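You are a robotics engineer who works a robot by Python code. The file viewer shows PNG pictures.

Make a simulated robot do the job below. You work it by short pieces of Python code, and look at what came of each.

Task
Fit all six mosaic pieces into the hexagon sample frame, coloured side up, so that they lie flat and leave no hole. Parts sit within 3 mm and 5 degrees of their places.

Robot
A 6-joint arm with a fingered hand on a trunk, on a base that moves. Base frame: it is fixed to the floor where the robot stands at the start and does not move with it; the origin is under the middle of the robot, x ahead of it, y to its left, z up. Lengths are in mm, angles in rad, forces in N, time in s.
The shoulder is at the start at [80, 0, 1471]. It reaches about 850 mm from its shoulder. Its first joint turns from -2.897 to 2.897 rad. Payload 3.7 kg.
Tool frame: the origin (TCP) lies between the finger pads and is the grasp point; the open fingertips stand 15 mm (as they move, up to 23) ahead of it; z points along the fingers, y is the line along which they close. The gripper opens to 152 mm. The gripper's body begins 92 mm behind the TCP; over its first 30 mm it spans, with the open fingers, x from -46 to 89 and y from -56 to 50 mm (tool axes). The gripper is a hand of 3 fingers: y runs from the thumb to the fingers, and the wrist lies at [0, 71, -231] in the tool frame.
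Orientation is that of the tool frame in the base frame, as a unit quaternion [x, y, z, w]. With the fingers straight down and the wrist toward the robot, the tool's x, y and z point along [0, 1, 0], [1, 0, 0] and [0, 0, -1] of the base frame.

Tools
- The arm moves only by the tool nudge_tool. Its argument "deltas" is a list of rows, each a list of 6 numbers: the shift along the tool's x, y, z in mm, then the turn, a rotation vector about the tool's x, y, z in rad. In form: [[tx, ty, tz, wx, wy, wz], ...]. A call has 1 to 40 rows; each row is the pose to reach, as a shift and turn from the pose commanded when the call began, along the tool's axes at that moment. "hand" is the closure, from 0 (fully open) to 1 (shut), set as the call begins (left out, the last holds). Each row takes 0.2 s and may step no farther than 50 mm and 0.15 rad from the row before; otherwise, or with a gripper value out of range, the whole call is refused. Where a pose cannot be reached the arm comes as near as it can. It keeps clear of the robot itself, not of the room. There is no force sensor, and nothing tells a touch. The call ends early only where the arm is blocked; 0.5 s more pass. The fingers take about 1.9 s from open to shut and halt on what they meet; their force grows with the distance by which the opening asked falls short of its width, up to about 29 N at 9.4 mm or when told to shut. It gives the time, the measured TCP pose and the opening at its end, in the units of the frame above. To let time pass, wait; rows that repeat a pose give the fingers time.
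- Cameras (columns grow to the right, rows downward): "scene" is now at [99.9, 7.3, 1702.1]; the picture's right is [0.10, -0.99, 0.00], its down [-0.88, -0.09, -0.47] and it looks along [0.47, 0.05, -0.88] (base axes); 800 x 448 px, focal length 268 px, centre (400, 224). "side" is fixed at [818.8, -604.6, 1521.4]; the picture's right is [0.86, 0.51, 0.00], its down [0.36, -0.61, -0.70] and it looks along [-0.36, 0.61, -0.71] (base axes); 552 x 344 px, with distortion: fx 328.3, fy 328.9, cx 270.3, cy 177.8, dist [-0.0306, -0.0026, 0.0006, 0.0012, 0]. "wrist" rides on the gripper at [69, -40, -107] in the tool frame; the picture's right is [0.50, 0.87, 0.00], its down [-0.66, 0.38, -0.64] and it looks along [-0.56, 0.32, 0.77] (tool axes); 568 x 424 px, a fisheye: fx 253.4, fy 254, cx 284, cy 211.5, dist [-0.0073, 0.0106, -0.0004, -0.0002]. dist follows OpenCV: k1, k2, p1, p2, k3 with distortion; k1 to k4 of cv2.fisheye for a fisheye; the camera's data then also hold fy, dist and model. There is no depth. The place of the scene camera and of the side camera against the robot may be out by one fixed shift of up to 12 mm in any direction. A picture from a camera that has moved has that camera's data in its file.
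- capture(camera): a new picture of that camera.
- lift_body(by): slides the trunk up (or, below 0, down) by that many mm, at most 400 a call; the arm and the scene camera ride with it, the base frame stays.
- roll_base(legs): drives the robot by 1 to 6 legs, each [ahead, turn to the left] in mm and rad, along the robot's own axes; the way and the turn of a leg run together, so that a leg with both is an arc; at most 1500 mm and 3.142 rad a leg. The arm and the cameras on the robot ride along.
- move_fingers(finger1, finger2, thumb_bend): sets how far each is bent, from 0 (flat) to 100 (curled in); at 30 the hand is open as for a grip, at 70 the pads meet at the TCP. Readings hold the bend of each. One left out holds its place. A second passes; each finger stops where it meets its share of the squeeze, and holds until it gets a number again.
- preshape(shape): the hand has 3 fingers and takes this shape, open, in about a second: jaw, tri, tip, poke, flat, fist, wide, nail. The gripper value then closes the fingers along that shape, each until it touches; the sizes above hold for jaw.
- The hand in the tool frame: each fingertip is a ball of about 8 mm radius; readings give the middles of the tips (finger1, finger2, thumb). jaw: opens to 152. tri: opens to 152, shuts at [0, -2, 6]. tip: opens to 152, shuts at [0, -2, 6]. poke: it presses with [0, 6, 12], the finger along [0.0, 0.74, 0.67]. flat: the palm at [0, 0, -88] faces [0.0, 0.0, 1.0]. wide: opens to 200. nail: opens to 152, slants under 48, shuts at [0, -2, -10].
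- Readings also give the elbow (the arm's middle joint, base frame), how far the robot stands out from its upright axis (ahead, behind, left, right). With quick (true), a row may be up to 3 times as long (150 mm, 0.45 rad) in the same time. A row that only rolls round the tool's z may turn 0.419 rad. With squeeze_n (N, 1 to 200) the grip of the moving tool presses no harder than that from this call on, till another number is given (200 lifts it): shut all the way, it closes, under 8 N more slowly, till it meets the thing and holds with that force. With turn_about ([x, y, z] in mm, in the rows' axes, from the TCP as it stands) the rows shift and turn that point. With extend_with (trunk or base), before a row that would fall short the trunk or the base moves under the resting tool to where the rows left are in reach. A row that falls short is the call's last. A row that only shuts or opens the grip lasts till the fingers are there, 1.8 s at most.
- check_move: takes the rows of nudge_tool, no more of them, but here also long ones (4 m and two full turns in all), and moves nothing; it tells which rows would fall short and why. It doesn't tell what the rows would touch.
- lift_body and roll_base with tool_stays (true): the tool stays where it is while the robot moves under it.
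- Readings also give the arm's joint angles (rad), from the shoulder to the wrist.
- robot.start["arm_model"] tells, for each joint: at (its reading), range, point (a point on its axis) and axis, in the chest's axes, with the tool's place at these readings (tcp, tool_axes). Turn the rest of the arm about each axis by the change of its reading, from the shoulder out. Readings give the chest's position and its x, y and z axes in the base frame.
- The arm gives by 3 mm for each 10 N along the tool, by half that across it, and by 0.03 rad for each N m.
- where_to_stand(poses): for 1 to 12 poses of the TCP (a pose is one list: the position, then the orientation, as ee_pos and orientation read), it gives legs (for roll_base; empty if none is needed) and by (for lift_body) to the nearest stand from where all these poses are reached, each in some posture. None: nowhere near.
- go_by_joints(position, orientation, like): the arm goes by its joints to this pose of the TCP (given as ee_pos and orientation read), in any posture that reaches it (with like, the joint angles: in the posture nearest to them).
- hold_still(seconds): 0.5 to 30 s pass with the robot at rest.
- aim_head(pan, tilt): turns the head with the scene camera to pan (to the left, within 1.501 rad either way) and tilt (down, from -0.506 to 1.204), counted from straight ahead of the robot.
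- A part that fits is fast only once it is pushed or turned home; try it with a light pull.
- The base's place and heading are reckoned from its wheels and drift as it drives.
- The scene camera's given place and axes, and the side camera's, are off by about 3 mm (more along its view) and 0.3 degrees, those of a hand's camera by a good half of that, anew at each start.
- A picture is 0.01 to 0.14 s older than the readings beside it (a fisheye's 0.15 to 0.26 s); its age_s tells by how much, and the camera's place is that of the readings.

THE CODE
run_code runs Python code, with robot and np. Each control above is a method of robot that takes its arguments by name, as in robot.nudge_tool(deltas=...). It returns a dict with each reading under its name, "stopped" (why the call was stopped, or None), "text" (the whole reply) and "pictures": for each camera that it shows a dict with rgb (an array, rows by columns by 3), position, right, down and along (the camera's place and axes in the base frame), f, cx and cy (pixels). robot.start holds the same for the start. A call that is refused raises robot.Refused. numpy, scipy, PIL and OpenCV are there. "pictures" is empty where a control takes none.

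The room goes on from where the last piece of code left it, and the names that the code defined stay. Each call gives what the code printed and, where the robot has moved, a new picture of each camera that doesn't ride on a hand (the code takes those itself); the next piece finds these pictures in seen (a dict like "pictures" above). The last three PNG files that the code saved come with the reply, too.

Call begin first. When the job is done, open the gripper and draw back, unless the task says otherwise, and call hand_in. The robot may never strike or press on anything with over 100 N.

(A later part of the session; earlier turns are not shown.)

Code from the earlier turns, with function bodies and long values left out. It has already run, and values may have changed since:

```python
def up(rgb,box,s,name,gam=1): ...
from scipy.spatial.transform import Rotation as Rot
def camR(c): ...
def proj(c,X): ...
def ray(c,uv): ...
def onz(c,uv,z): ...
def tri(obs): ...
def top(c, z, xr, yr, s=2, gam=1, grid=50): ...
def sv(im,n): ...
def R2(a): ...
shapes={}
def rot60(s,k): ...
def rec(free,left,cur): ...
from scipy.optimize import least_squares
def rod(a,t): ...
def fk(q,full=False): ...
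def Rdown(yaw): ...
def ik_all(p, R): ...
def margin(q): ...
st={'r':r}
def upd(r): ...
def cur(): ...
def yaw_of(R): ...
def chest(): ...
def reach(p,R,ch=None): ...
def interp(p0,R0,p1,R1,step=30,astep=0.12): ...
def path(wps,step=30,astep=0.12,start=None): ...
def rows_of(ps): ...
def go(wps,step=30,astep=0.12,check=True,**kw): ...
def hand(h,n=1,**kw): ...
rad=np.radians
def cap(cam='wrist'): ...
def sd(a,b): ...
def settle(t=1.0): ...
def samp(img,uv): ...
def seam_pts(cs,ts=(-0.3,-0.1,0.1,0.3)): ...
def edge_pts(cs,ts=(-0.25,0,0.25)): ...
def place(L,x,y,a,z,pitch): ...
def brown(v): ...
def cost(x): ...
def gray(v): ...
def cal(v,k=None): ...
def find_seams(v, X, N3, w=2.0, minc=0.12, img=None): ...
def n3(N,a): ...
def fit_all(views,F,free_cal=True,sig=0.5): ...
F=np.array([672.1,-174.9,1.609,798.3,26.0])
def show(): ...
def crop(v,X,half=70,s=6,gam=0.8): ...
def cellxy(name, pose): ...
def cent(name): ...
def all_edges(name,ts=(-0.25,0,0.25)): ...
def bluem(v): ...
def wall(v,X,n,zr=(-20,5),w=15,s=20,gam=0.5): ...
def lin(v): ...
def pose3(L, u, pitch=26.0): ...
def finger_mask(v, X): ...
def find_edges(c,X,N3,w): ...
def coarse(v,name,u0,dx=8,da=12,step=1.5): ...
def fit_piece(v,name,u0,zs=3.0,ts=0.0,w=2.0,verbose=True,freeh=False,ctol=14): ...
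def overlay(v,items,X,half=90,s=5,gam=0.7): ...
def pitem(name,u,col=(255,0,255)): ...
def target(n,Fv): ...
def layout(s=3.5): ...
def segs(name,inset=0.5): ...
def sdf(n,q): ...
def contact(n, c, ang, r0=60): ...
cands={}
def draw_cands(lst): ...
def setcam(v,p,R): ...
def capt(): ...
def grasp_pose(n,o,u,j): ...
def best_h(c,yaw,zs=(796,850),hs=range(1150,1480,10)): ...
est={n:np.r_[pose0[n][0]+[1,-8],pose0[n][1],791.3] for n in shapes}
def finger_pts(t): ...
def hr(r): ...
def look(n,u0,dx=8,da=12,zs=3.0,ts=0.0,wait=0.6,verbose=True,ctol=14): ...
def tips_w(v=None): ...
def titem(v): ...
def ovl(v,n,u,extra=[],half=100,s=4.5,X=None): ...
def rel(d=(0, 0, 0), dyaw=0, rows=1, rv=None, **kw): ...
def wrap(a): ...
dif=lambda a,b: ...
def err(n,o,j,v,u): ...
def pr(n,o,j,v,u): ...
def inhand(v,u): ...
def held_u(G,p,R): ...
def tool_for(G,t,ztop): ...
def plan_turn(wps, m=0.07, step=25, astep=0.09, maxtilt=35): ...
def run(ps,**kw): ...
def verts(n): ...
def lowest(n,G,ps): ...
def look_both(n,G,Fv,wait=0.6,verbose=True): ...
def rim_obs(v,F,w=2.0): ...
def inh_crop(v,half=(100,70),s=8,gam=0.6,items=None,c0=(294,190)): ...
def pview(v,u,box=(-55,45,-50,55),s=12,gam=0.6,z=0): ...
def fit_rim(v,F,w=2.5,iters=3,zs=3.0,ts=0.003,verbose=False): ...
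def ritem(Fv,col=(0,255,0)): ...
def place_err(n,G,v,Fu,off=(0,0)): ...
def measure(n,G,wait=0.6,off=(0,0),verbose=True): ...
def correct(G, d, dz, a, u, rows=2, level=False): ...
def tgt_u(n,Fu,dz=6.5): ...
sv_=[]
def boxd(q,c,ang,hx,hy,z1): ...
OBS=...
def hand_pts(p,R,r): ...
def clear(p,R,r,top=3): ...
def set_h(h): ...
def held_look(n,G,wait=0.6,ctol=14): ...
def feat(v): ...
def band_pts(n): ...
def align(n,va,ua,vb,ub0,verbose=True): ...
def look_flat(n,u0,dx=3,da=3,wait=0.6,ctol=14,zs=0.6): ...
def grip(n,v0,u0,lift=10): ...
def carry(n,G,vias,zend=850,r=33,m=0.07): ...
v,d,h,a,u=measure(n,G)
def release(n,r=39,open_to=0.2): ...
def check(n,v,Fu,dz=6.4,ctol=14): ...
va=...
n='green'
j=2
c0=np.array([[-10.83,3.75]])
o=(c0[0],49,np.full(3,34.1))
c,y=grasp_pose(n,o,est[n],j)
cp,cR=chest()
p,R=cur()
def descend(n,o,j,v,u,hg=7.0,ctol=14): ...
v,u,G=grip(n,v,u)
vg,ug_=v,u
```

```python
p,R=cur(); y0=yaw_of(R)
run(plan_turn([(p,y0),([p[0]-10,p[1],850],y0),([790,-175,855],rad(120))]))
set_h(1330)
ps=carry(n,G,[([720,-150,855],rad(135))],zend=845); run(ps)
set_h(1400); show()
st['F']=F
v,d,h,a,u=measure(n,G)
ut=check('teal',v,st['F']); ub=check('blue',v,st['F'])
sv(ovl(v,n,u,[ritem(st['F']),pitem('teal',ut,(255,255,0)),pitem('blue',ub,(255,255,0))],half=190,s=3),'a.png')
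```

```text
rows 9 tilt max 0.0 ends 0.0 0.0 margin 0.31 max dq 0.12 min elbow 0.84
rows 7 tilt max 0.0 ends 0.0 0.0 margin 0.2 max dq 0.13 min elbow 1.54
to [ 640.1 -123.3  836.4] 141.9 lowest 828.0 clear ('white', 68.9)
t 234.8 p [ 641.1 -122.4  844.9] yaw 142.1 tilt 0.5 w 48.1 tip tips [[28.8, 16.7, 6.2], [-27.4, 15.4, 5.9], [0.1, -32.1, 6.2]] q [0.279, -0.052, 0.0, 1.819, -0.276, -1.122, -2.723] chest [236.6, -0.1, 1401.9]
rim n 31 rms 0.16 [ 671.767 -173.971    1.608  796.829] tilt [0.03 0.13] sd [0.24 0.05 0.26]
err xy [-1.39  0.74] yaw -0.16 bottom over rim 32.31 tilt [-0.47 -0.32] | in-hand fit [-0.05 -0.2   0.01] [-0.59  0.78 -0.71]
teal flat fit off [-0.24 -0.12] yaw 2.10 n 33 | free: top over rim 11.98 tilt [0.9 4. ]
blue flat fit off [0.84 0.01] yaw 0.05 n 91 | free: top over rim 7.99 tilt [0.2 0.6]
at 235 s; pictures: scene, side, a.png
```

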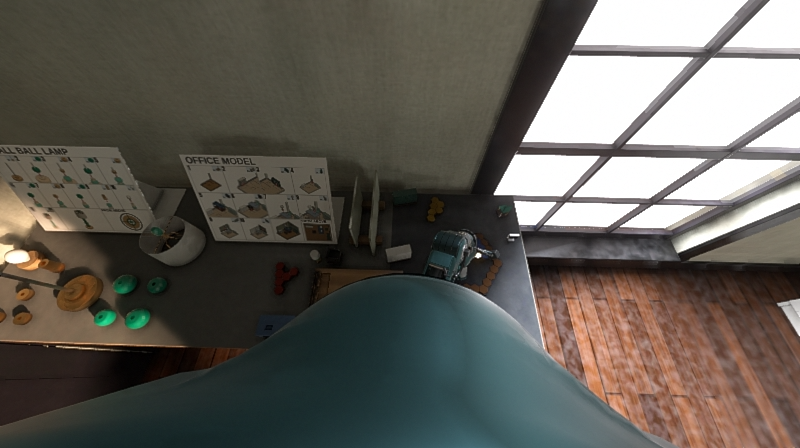

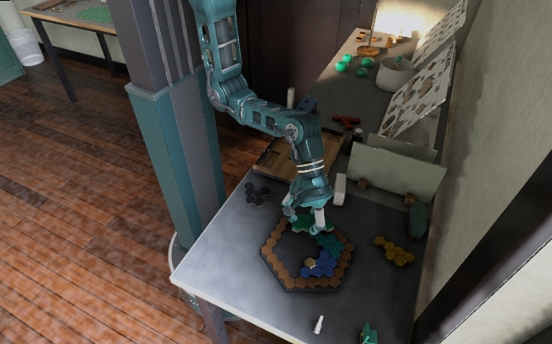

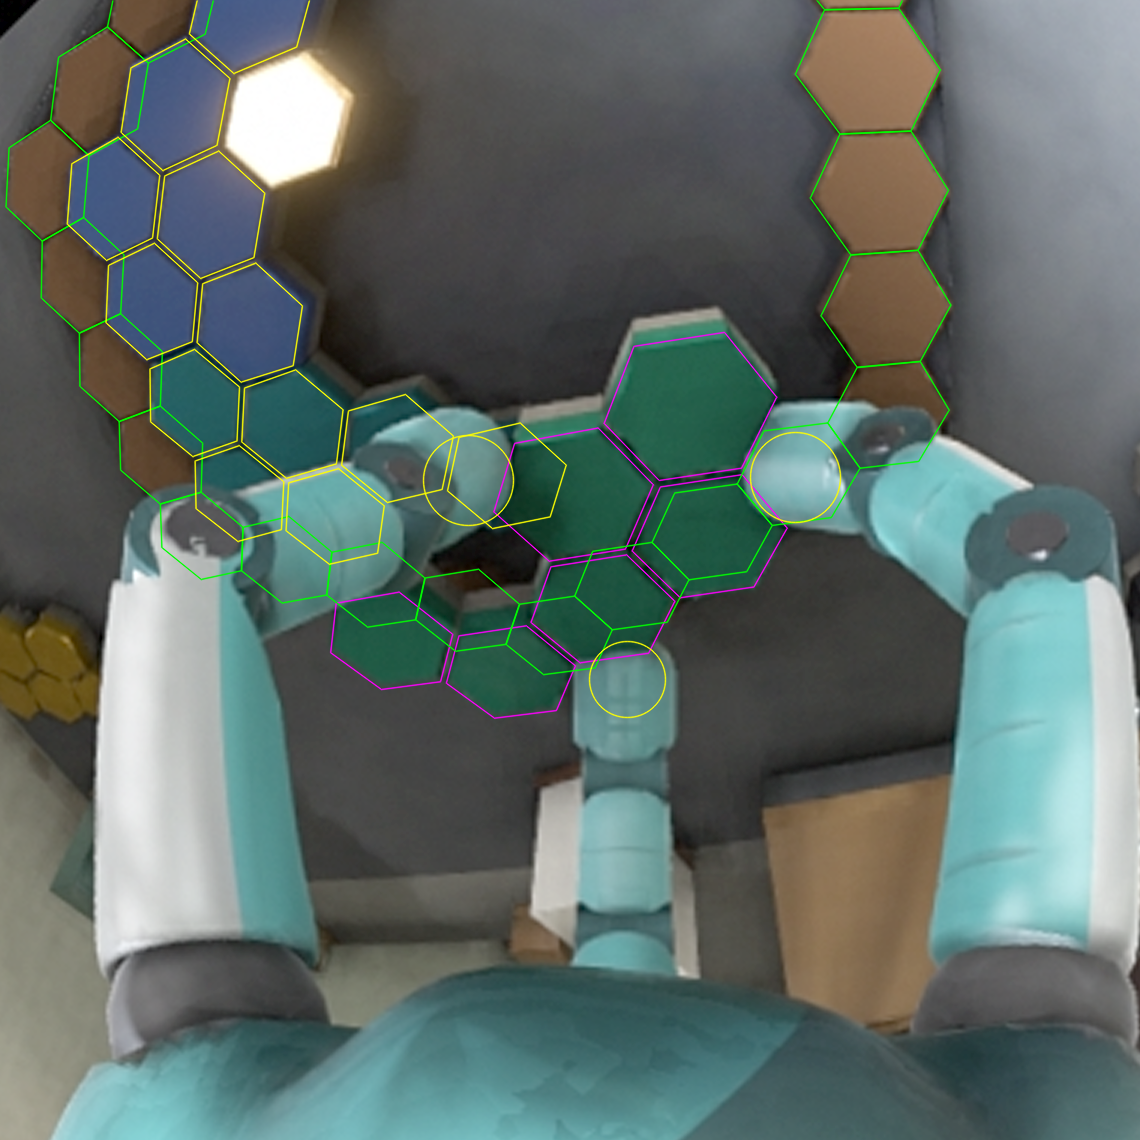

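```python
vgreen=v
def piece_obs(v,n,u,w=1.5,ctol=14,hide=None):
    # seam centres (groove differs from the top colour) and far-side outer edges
    c=cal(v); img=lin(c); L,N=seam_pts(shapes[n],(-0.25,-0.12,0,0.12,0.25)); L=L-cent(n)
    X=pose3(L,u); N3=pose3(N,u,1.)-pose3(N*0,u); T3=np.cross([0,0,1.],N3); ts=np.arange(-4.5,4.51,0.1)
    prof=sum(samp(img,proj(c,X[:,None]+T3[:,None]*s+N3[:,None]*ts[None,:,None])) for s in (-.7,0,.7))/3
    ra=prof[:,:8].mean(1); rb=prof[:,-8:].mean(1); base=ra[:,None]+(rb-ra)[:,None]*np.linspace(0,1,len(ts))[None,:,None]
    dd=np.linalg.norm(prof-base,axis=2); mx=dd.max(1); wt=np.clip(dd/np.maximum(mx[:,None],1e-6)-0.25,0,0.3)
    t0=(wt*ts).sum(1)/np.maximum(wt.sum(1),1e-6); sd=np.sqrt((wt*(ts-t0[:,None])**2).sum(1)/np.maximum(wt.sum(1),1e-6))
    ok=(mx>3)&(sd<1.3)&(np.abs(t0)<w+0.5)&~finger_mask(v,X+N3*4)&~finger_mask(v,X-N3*4)
    med=np.median(np.r_[ra[ok],rb[ok]],axis=0) if ok.any() else 0
    ok&=(np.linalg.norm(ra-med,axis=1)<ctol)&(np.linalg.norm(rb-med,axis=1)<ctol)
    Xm=X+N3*t0[:,None]; uv=proj(c,Xm); t=proj(c,Xm+T3)-uv; nn_=np.c_[-t[:,1],t[:,0]]; nn_/=np.linalg.norm(nn_,axis=1,keepdims=True)
    ok&=(uv[:,0]>8)&(uv[:,0]<560)&(uv[:,1]>8)&(uv[:,1]<416)&(np.hypot(uv[:,0]-284,uv[:,1]-211.5)<270)
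    if hide is not None: ok&=~hide(X+N3*4)&~hide(X-N3*4)
    return L[ok],uv[ok],nn_[ok]
def local_to_u(n,Fu,x):
    # x: dx,dy,dyaw,dz over rim,tiltx,tilty
    t=tgt_u(n,Fu,0); return np.array([t[0]+x[0],t[1]+x[1],t[2]+x[2],t[3]+x[3],Fu[4]+x[4],Fu[5]+x[5]])
def multi(n,vs,x0=(0,0,0,6.8,0,0),zs=3,ts=1e-5,ctol=14,verbose=True,each=False):
    x=np.array(x0,float); z0=x[3]
    for it in range(3):
        ob=[piece_obs(v,n,local_to_u(n,v['rim'],x),2.0 if it==0 else 1.0,ctol) for v in vs]
        def f(x): return np.concatenate([((proj(v,pose3(L,local_to_u(n,v['rim'],x)))-uv)*k).sum(1)/0.3 for v,(L,uv,k) in zip(vs,ob) if len(L)]+[[(x[3]-z0)/zs],x[4:]/ts,x[:2]/5,[x[2]/0.05]])
        o_=least_squares(f,x,loss='soft_l1',x_scale=[1,1,.01,1,.01,.01]); x=o_.x
    if verbose: print(n,'n',[len(a[0]) for a in ob],'rms %.2f'%(np.sqrt(np.mean(o_.fun**2))*.3),'off',x[:2].round(2),'yaw %.2f'%np.degrees(x[2]),'top over rim %.2f'%x[3],'tilt',np.degrees(x[4:]).round(1))
    return x
for x in sv_: fit_rim(x,F,verbose=True)
multi('blue',[sv_[0],sv_[2]]); multi('blue',[sv_[0]]); multi('blue',[sv_[2]])
fit_rim(va,st['F'],verbose=True)
multi('blue',[va,vgreen]); multi('blue',[vgreen],zs=0.01); multi('blue',[va],zs=0.01)
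multi('teal',[va],x0=(0,-.7,0.02,6.8,0,0)); xt=multi('teal',[va],x0=(0,-.7,0.02,6.8,0,0),zs=0.01)
```

```text
rim n 52 rms 0.19 [ 671.429 -171.783    1.608  797.013] tilt [-0.25 -0.12] sd [0.36 0.15 0.45]
rim n 61 rms 0.17 [ 671.597 -173.046    1.613  797.667] tilt [-0.26 -0.25] sd [0.34 0.22 0.41]
rim n 72 rms 0.17 [ 672.166 -173.017    1.611  797.194] tilt [-0.17 -0.18] sd [0.24 0.22 0.34]
blue n [39, 40] rms 0.21 off [ 0.37 -0.18] yaw -0.18 top over rim 7.99 tilt [-0.  0.]
blue n [39] rms 0.26 off [ 0.27 -0.15] yaw -0.31 top over rim 7.86 tilt [0. 0.]
blue n [40] rms 0.11 off [0.64 0.15] yaw -0.04 top over rim 8.48 tilt [-0. -0.]
rim n 44 rms 0.25 [ 670.224 -174.54     1.609  798.002] tilt [-0.14 -0.09] sd [0.07 0.1  0.19]
blue n [23, 40] rms 0.25 off [-0.02  0.01] yaw 0.11 top over rim 8.24 tilt [-0. -0.]
blue n [40] rms 0.29 off [ 0.78 -0.01] yaw -0.07 top over rim 6.80 tilt [ 0. -0.]
blue n [25] rms 0.18 off [ 0.93 -0.99] yaw -0.08 top over rim 6.80 tilt [-0. -0.]
teal n [40] rms 0.21 off [-1.01 -0.65] yaw 1.32 top over rim 7.62 tilt [-0.  0.]
teal n [40] rms 0.26 off [-0.56 -0.82] yaw 1.21 top over rim 6.80 tilt [-0. -0.]
at 235 s; pictures: none, as the robot has not moved
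```

```python
def seam_inhand(n,vs,G,zs=2.0,ts=0.004,ctol=14):
    x=np.zeros(6)
    def mk(x): return (G[0]+x[:3],Rot.from_rotvec(x[3:]).as_matrix()@G[1])
    for it in range(3):
        ob=[piece_obs(v,n,held_u(mk(x),*v['tool']),1.5,ctol) for v in vs]
        def f(x): return np.concatenate([((proj(v,pose3(L,held_u(mk(x),*v['tool'])))-uv)*k).sum(1)/0.3 for v,(L,uv,k) in zip(vs,ob) if len(L)]+[[(x[2]+1.2)/zs],x[3:5]/ts,x[:2]/5,[x[5]/0.05]])
        o_=least_squares(f,x,loss='soft_l1',x_scale=[1,1,1,.01,.01,.01]); x=o_.x
    print('seam in-hand n',[len(a[0]) for a in ob],'rms %.2f'%(np.sqrt(np.mean(o_.fun**2))*.3),'dG',x[:3].round(2),np.degrees(x[3:]).round(2)); return mk(x)
seam_inhand(n,[vg],G); seam_inhand(n,[vgreen],G); seam_inhand(n,[vg,vgreen],G,zs=0.01)
off=np.array([-0.7,-0.8])
v=vgreen; d,h,a,u=place_err(n,G,v,st['F'],off)
correct(G,d,12-h,a,u,rows=4,level=True); v,d,h,a,u=measure(n,G,off=off)
if np.linalg.norm(d)>0.6: correct(G,d*0.8,0,a,u); v,d,h,a,u=measure(n,G,off=off)
correct(G,d*0.7,4.5-h,a*0.7,u,rows=5); v,d,h,a,u=measure(n,G,off=off); show()
seam_inhand(n,[v],G,zs=0.01)
sv(inh_crop(v,(135,100),6,items=[pitem(n,u),ritem(st['F'])],c0=(274,180)),'a.png')
```

```text
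seam in-hand n [35] rms 0.21 dG [ 0.47 -0.34 -0.84] [-0.04 -0.04 -0.25]
seam in-hand n [35] rms 0.40 dG [-0.27 -0.12  0.48] [ 0.   -0.01  0.62]
seam in-hand n [35, 35] rms 0.40 dG [ 0.7  -0.51 -1.2 ] [-0.1   0.32 -0.1 ]
rim n 24 rms 0.08 [ 672.073 -173.859    1.609  797.575] tilt [-0.01 -0.06] sd [0.23 0.05 0.24]
err xy [-0.24  0.23] yaw -0.16 bottom over rim 12.66 tilt [ 0.12 -0.37] | in-hand fit [-0.75  0.4   1.43] [-0.42  0.24 -1.58]
rim n 20 rms 0.18 [ 671.592 -173.35     1.608  796.545] tilt [-0.01 -0.04] sd [0.19 0.07 0.27]
err xy [ 0.15 -0.16] yaw 0.33 bottom over rim 4.30 tilt [ 0.59 -0.26] | in-hand fit [ 0.16  0.05 -0.34] [-0.22  0.39 -0.63]
t 239.2 p [ 638.7 -122.4  817.4] yaw 141.6 tilt 0.8 w 48.4 tip tips [[28.8, 16.7, 6.2], [-27.4, 15.4, 5.9], [0.1, -32.1, 6.2]] q [0.291, -0.056, 0.0, 1.723, -0.272, -1.031, -2.698] chest [236.4, -1.5, 1401.3]
seam in-hand n [35] rms 0.21 dG [ 0.74 -0.35 -1.2 ] [0.01 0.14 0.66]
at 239 s; pictures: scene, side, a.png
```

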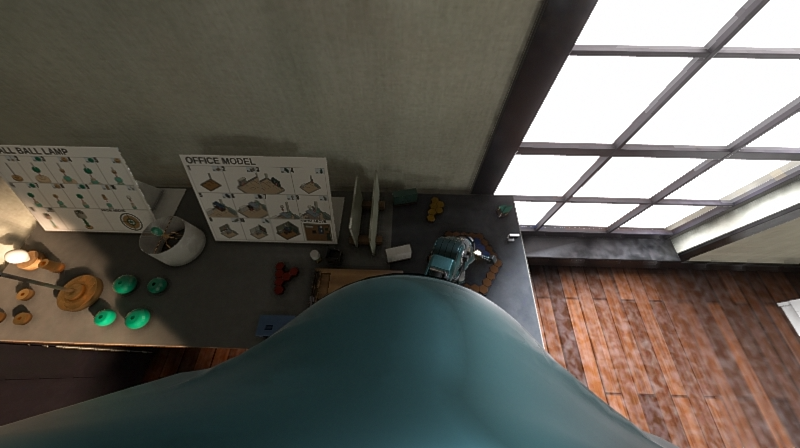

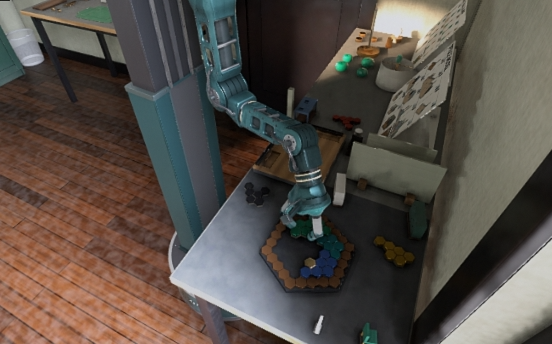

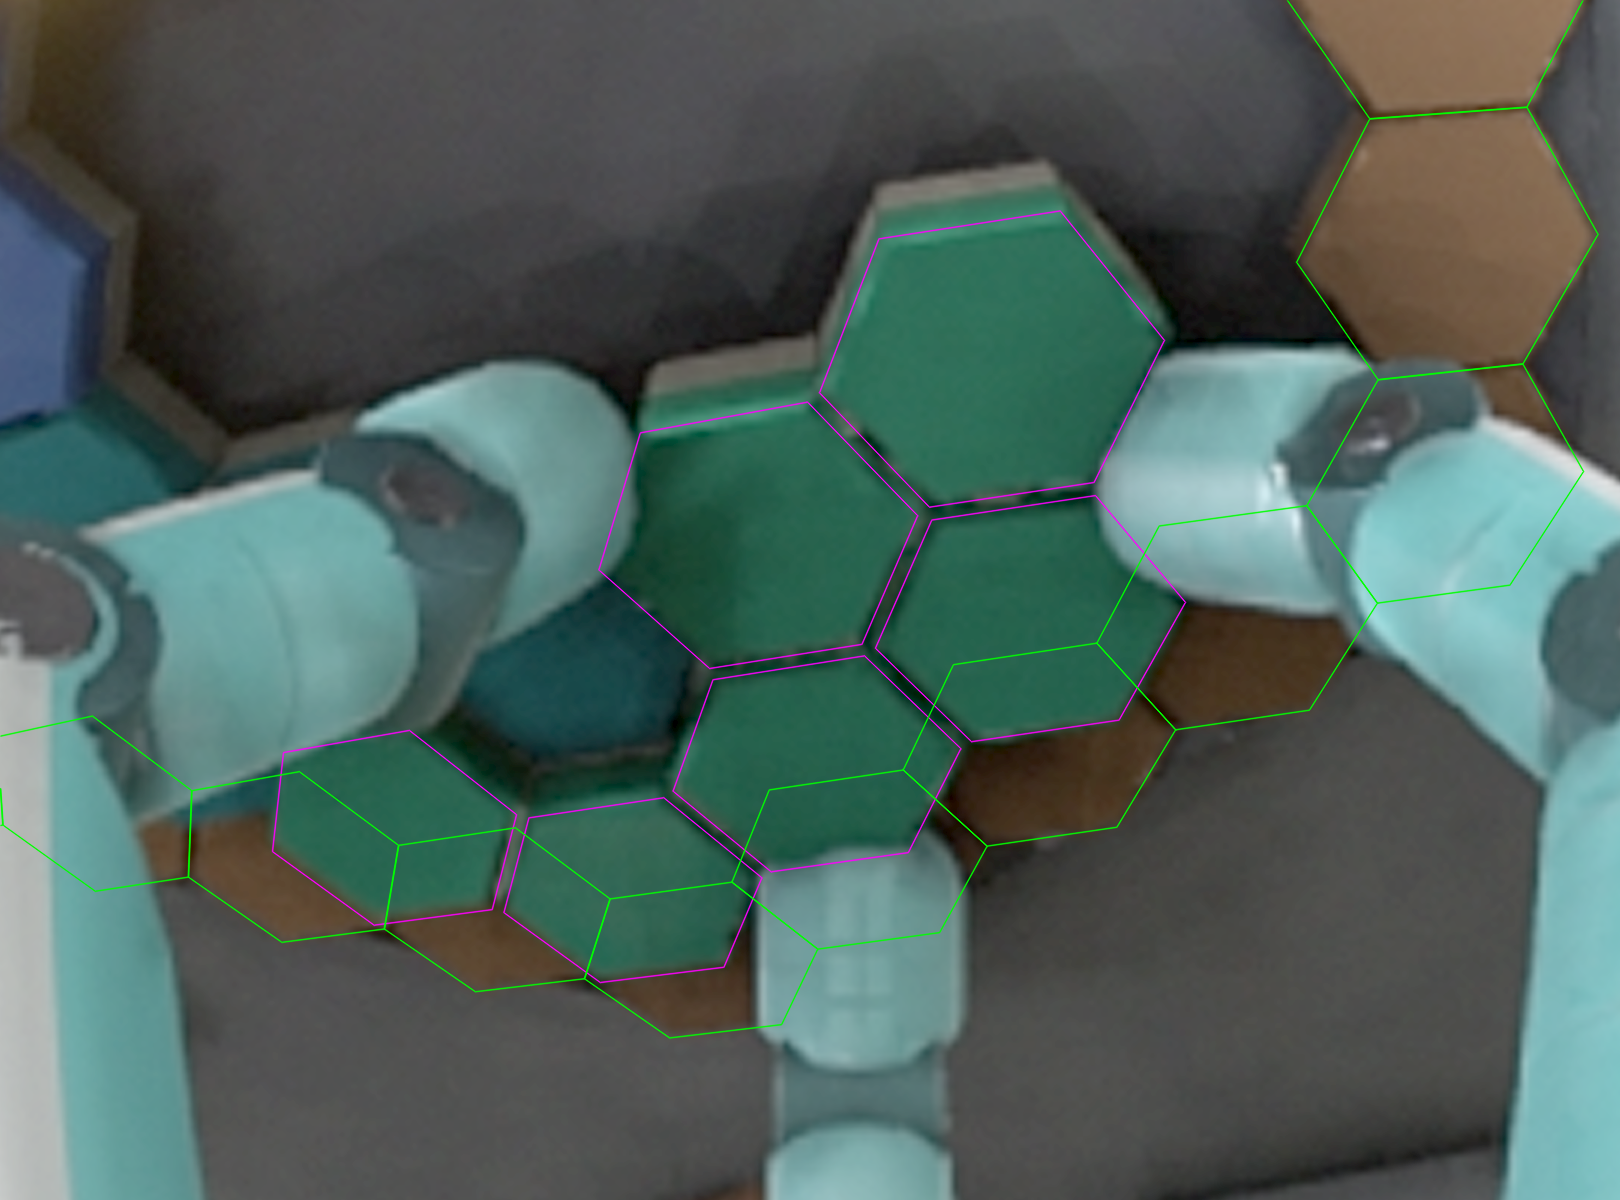

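```python
d,h,a,u=place_err(n,G,v,st['F'])
correct(G,d,-0.5,0,u,rows=3); v,d,h,a,u=measure(n,G); show()
correct(G,d*0.6,0.3-h,a*0.3,u,rows=4); v,d,h,a,u=measure(n,G); show()
sv(inh_crop(v,(135,100),6,items=[pitem(n,u),ritem(st['F'])],c0=(274,180)),'a.png')
```

```text
rim n 20 rms 0.18 [ 671.483 -173.734    1.609  798.302] tilt [ 0.06 -0.07] sd [0.2  0.07 0.28]
err xy [-0.31 -0.34] yaw 0.37 bottom over rim 3.68 tilt [ 0.53 -0.23] | in-hand fit [-0.02  0.02 -0.13] [ 0.04  1.14 -0.86]
t 240.9 p [ 639.2 -121.8  818.8] yaw 141.6 tilt 0.8 w 48.5 tip tips [[28.7, 17.4, 5.1], [-27.4, 15.4, 5.9], [-0.4, -31.1, 6.8]] q [0.286, -0.054, 0.0, 1.719, -0.276, -1.031, -2.691] chest [236.4, -1.6, 1401.3]
rim n 21 rms 0.22 [ 671.891 -173.183    1.609  797.708] tilt [-0.05  0.01] sd [0.16 0.07 0.26]
err xy [-0.17 -0.43] yaw 0.36 bottom over rim 1.17 tilt [ 0.7  -0.39] | in-hand fit [-0.66  0.45  1.01] [-0.35 -0.04 -1.24]
t 242.8 p [ 639.3 -120.3  815.4] yaw 141.6 tilt 0.8 w 49.1 tip tips [[28.3, 17.0, 5.4], [-27.4, 15.4, 5.9], [-0.5, -31.5, 6.2]] q [0.29, -0.052, 0.0, 1.709, -0.272, -1.021, -2.691] chest [236.0, -1.5, 1401.3]
at 243 s; pictures: scene, side, a.png
```

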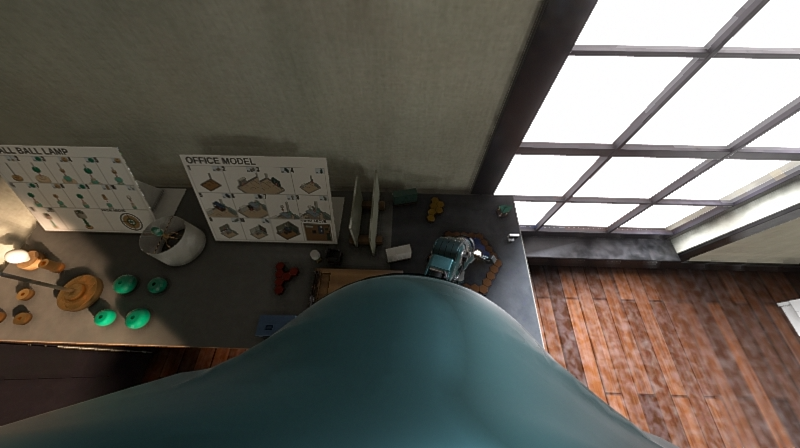

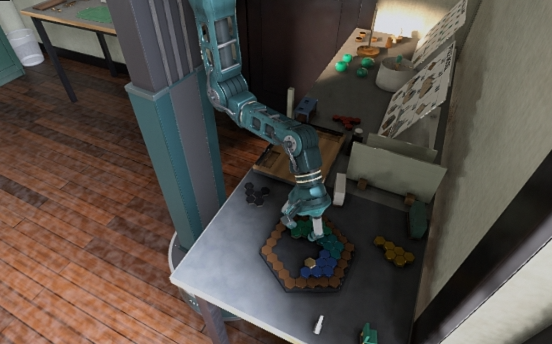

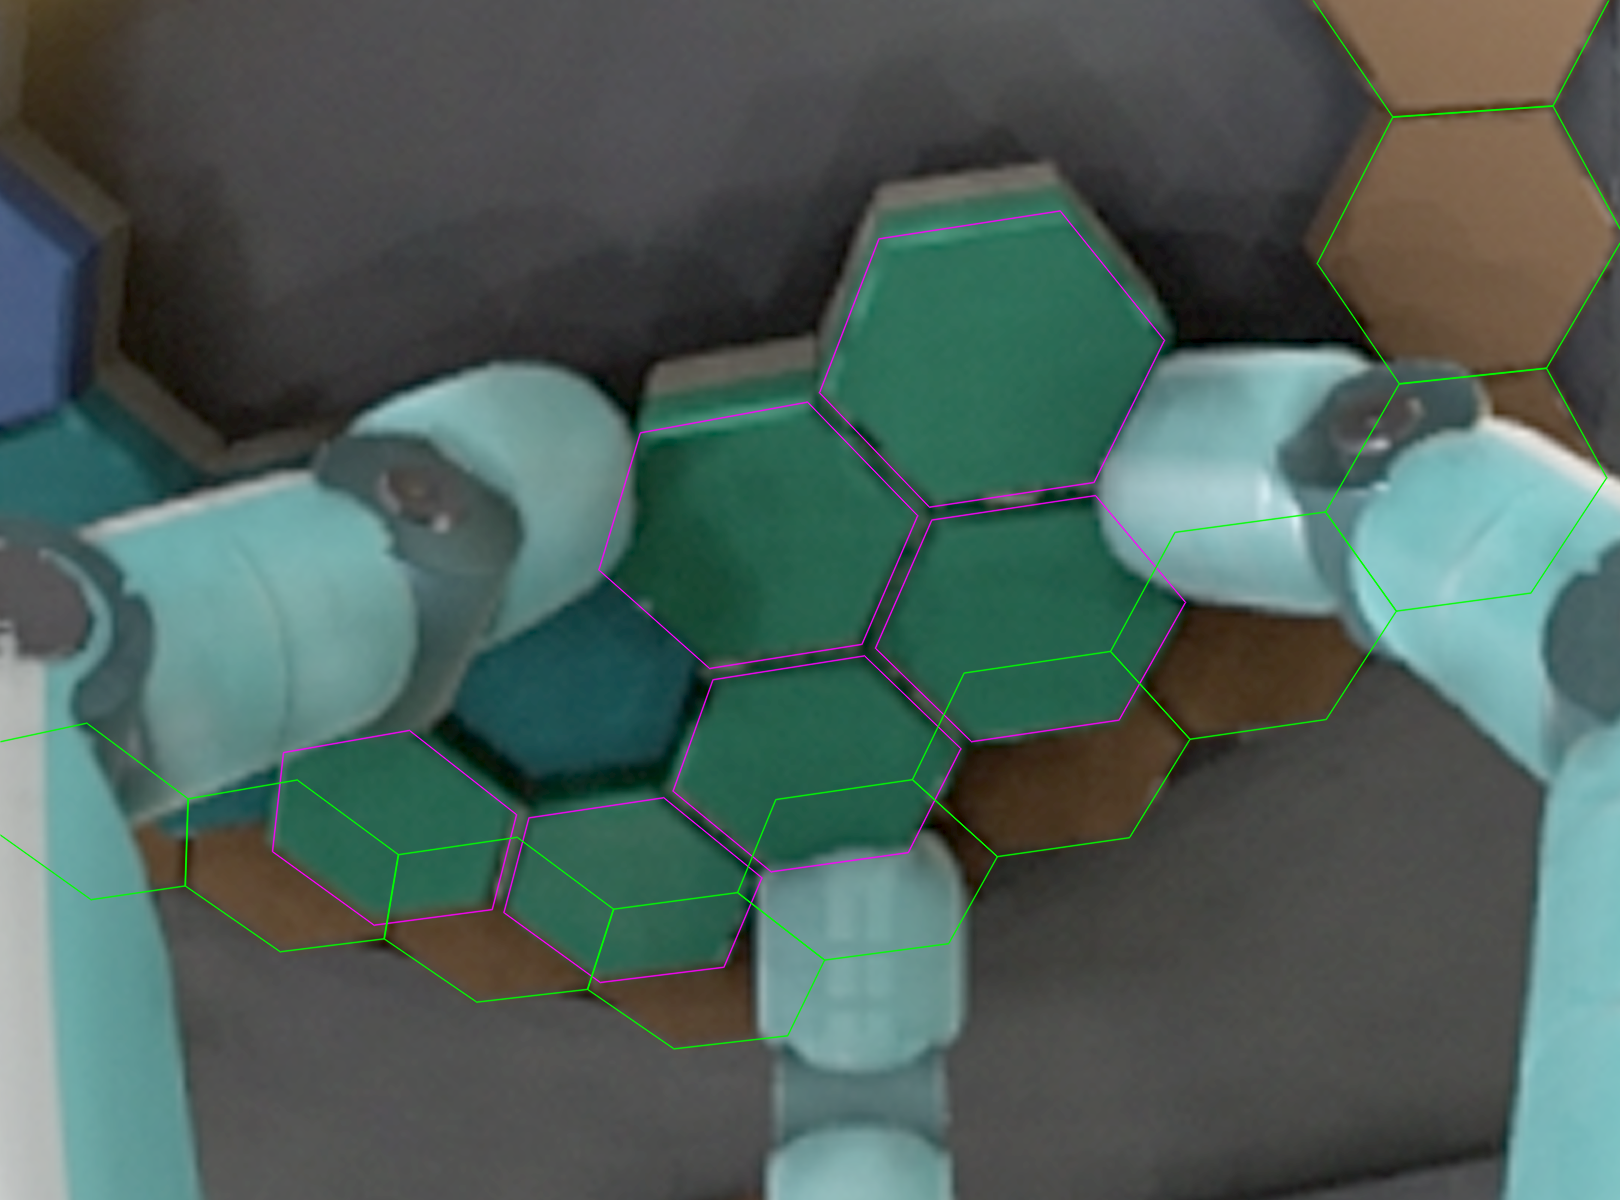

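```python
correct(G,d*0.5,-1.0,0,u,rows=2); v,d,h,a,u=measure(n,G)
va,v,Fu=release(n,open_to=0.0)
placed=['blue','teal','green']; X={}
def report(vs,names,z=8.0):
    for m in names:
        x0=X.get(m,np.array([0,0,0,z,0,0])).copy(); x0[3]=z; x0[4:]=0
        X[m]=multi(m,vs,x0=x0,zs=0.01); 
        print('     free:',end=' '); multi(m,vs,x0=X[m],zs=3,ts=0.03)
def items(v,names): return [pitem(m,local_to_u(m,v['rim'],X[m])) for m in names]
report([v],placed); vs3=[v]
sv(overlay(v,items(v,placed)+[ritem(Fu)],[F[0]+10,F[1]+30,800],180,4),'a.png'); sv(inh_crop(va,(135,100),4,c0=(274,180)),'b.png')
```

```text
rim n 21 rms 0.24 [ 671.751 -173.523    1.608  797.691] tilt [-0.04  0.15] sd [0.17 0.07 0.28]
err xy [ 0.03 -0.33] yaw 0.34 bottom over rim 1.32 tilt [ 0.85 -0.33] | in-hand fit [ 0.08  0.07 -0.42] [-0.41  0.33 -0.7 ]
rim n 50 rms 0.22 [ 671.585 -174.22     1.609  796.785] tilt [ 0.05 -0.12] sd [0.08 0.05 0.16]
blue n [33] rms 0.28 off [ 0.19 -0.03] yaw 0.10 top over rim 8.00 tilt [ 0. -0.]
     free: blue n [33] rms 0.24 off [ 1.01 -0.07] yaw 0.46 top over rim 6.60 tilt [ 0.8 -2.1]
teal n [28] rms 0.24 off [-0.44 -0.39] yaw 0.26 top over rim 8.00 tilt [-0. -0.]
     free: teal n [28] rms 0.24 off [-0.47 -0.41] yaw 0.26 top over rim 8.07 tilt [-0.2 -0.3]
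green n [35] rms 0.42 off [-0.15 -0.99] yaw 0.54 top over rim 8.00 tilt [ 0. -0.]
     free: green n [35] rms 0.37 off [-0.47 -2.02] yaw 0.89 top over rim 10.11 tilt [-0.2 -0.1]
at 250 s; pictures: scene, side, a.png, b.png
```

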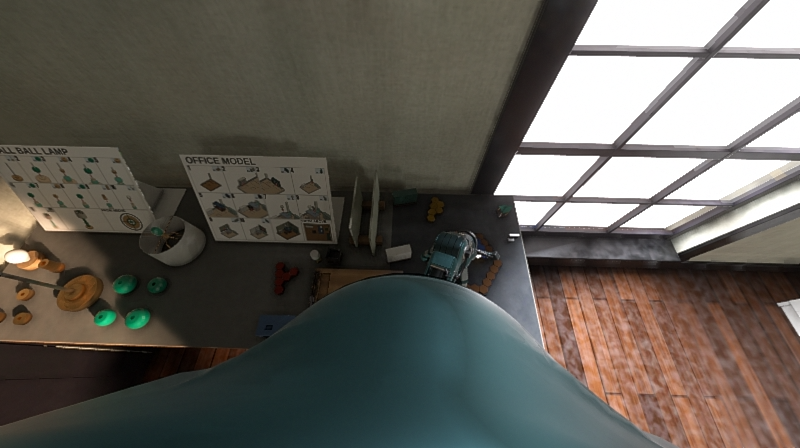

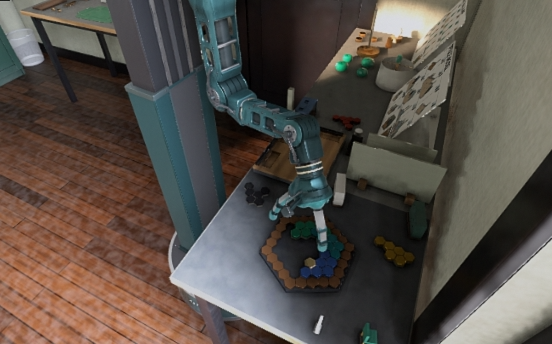

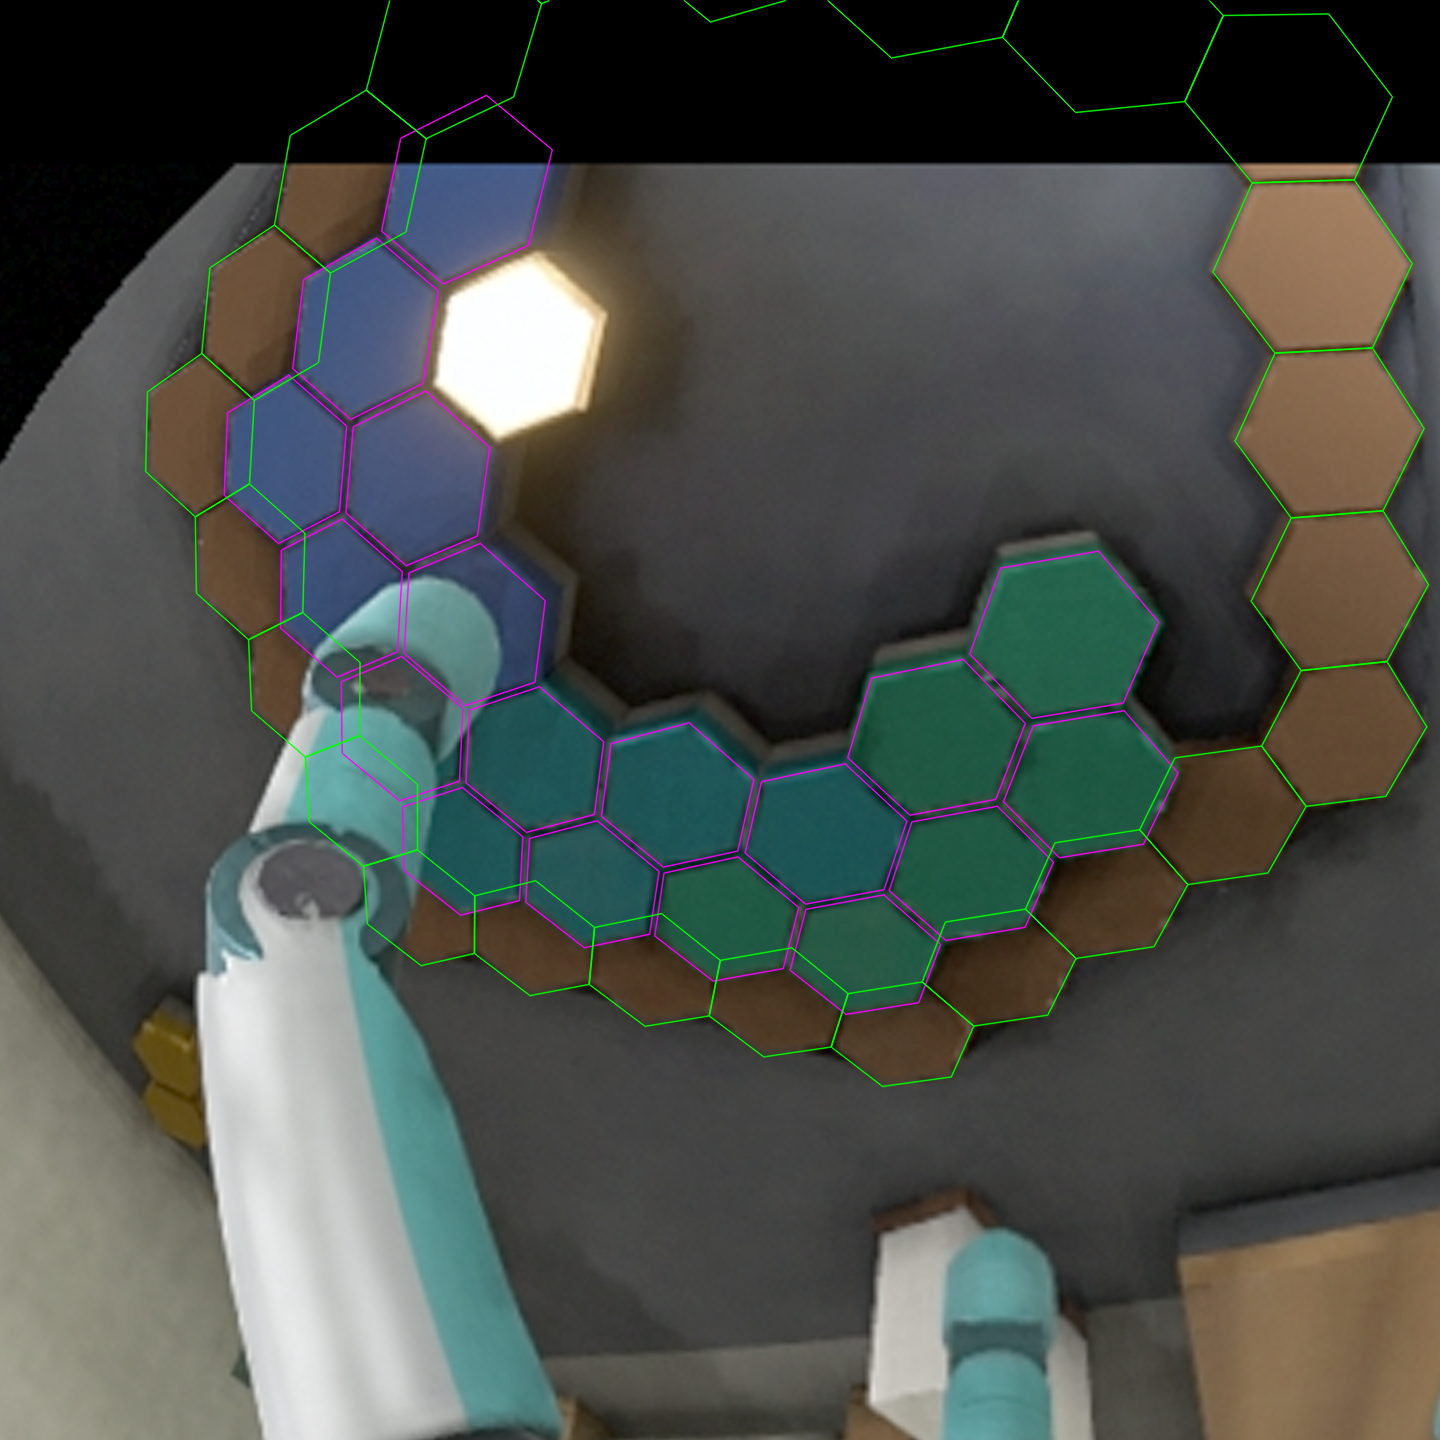

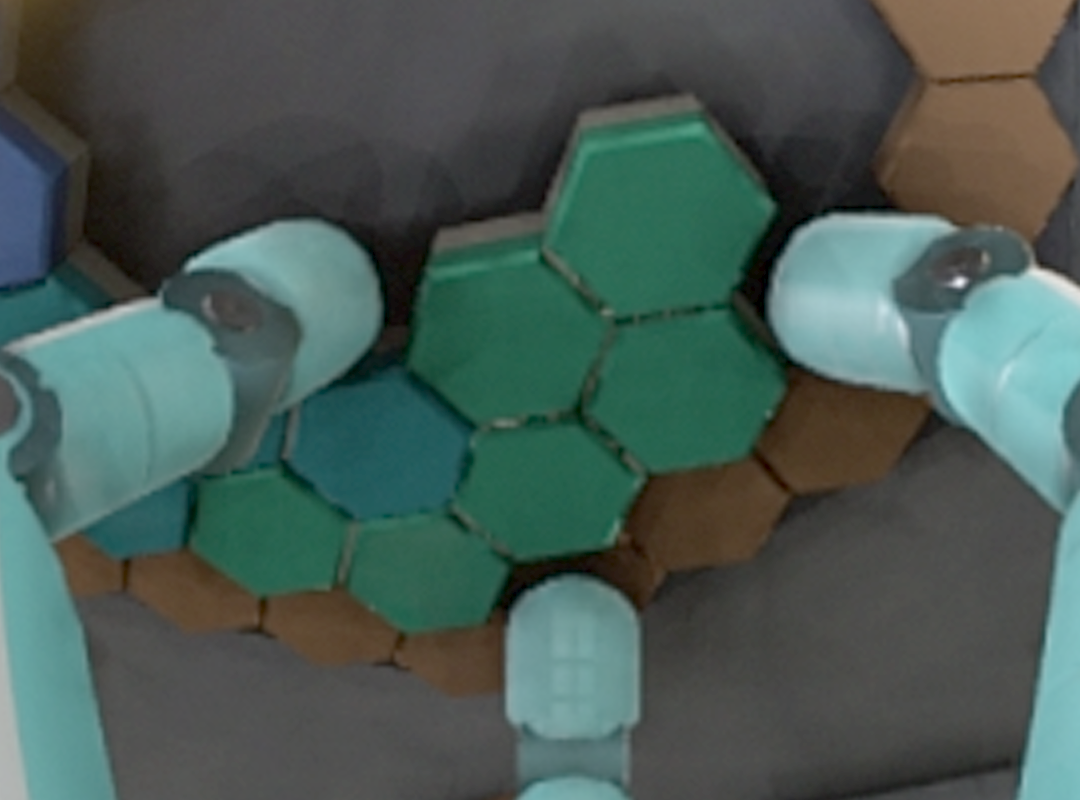

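```python
n='black'; j=2; o=(np.array([8.67,0.0]),60,np.full(3,46.5))
c,y=grasp_pose(n,o,est[n],j); print(c,np.degrees(y),clear([c[0],c[1],798],Rdown(y),53),best_h(c,y,(796,850)))
rel([0,0,15]); set_h(1430)
p,R=cur()
run(plan_turn([(p,yaw_of(R)),([560,-110,860],rad(135)),([c[0],c[1],845],y)]),hand=hr(53))
v,u=look_flat(n,est[n],8,9); pr(n,o,j,v,u); show()
sv(ovl(v,n,u,half=140,s=5),'a.png')
```

```text
[464.24856444 -80.76714531] 128.17504191147916 [('office', 20.8), ('white', 172.5), ('panel', 202.1)] (1340, 1470, np.float64(0.61))
rows 9 tilt max 0.0 ends 0.0 0.0 margin 0.33 max dq 0.07 min elbow 1.83
!! out of reach, approached as far as the arm can: row 6 (row 6: the arm would meet the robot's body; short by 6.0 mm and 0.0 rad)
Traceback (most recent call last):
  File "code56", line 6, in <module>
    run(plan_turn([(p,yaw_of(R)),([560,-110,860],rad(135)),([c[0],c[1],845],y)]),hand=hr(53))
    ~~~^^^^^^^^^^^^^^^^^^^^^^^^^^^^^^^^^^^^^^^^^^^^^^^^^^^^^^^^^^^^^^^^^^^^^^^^^^^^^^^^^^^^^^
  File "code26", line 39, in run
    if r.get('stopped') or 'out of reach' in r['text']: raise Exception(r['text'])
                                                        ^^^^^^^^^^^^^^^^^^^^^^^^^^
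Exception: time: 253.2
ee_pos: [528.7, -100.9, 857.2]
orientation: [-0.365, 0.931, -0.001, -0.001]
gripper_width: 90.5
shape: tip
bend: [47.0, 47.0, 45.0]
fingertips: [[45.4, 25.8, 5.9], [-44.7, 26.0, 5.8], [0.2, -54.8, 6.1]]
joint angles: [0.278, -0.377, 0.0, 2.035, -0.394, -1.068, -2.51]
elbow: [226.7, 25.5, 1101.3]
out of reach, approached as far as the arm can: row 6 (row 6: the arm would meet the robot's body; short by 6.0 mm and 0.0 rad)
joints allow a turn about the tool's z of: [1.396, 0.0]
trunk travel left (down, up): [-791.0, 49.0]
robot x, y, heading: [235.3, 0.2, -0.007]
stands out: [356.0, 268.0, 304.0, 304.0]
chest position: [236.5, -0.6, 1429.4]
chest axes: [[1.0, 0.0005, 0.0002], [-0.0005, 1.0, -0.0001], [-0.0002, 0.0001, 1.0]]
head pan, tilt: [0.105, 1.079]
at 253 s; pictures: scene, side
```

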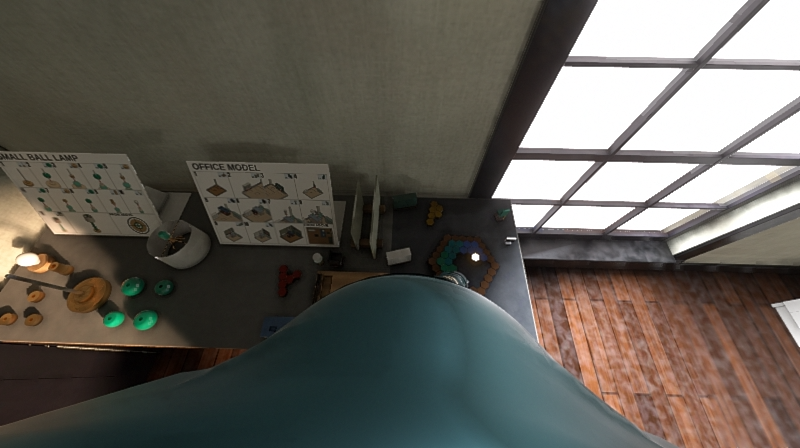

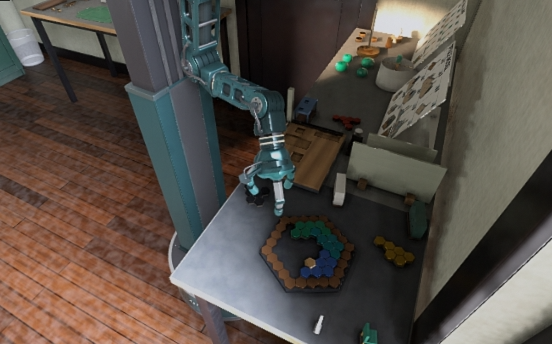

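```python
upd(robot.roll_base(legs=[[-100,0]])); settle(1.5); show()
print(best_h(c,y,(796,850)))
ps=path([([c[0],c[1],845],Rdown(y))]); print(robot.check_move(deltas=rows_of(ps))['text'])
run(ps)
v,u=look_flat(n,est[n],9,9); pr(n,o,j,v,u); show()
sv(ovl(v,n,u,half=140,s=5),'a.png')
```

```text
t 256.5 p [ 430.2 -100.6  856.6] yaw 132.8 tilt 0.4 w 88.7 tip tips [[45.4, 25.8, 5.9], [-44.7, 26.0, 5.8], [0.4, -53.2, 6.2]] q [0.278, -0.377, 0.0, 2.033, -0.396, -1.072, -2.51] chest [138.0, -1.2, 1430.2]
(1270, 1470, np.float64(0.79))
every row is in reach
fingertips at the last pose, as now bent (base frame): [[413.0, -88.0, 839.0], [484.0, -33.0, 839.0], [497.0, -123.0, 839.0]]
h 54.64 dxy [0.3  4.27] dyaw 0.80 ztop 790.9 tilt [ 0. -0.] tips z [5.9 5.8 6.2] r [52.2 51.7 53.2]
t 258.0 p [463.9 -81.4 846.4] yaw 128.2 tilt 0.3 w 88.8 tip tips [[45.4, 25.8, 5.9], [-44.7, 26.0, 5.8], [0.4, -53.2, 6.2]] q [0.117, -0.279, 0.0, 1.923, -0.524, -1.162, -2.264] chest [138.0, -1.1, 1430.2]
at 258 s; pictures: scene, side, a.png
```

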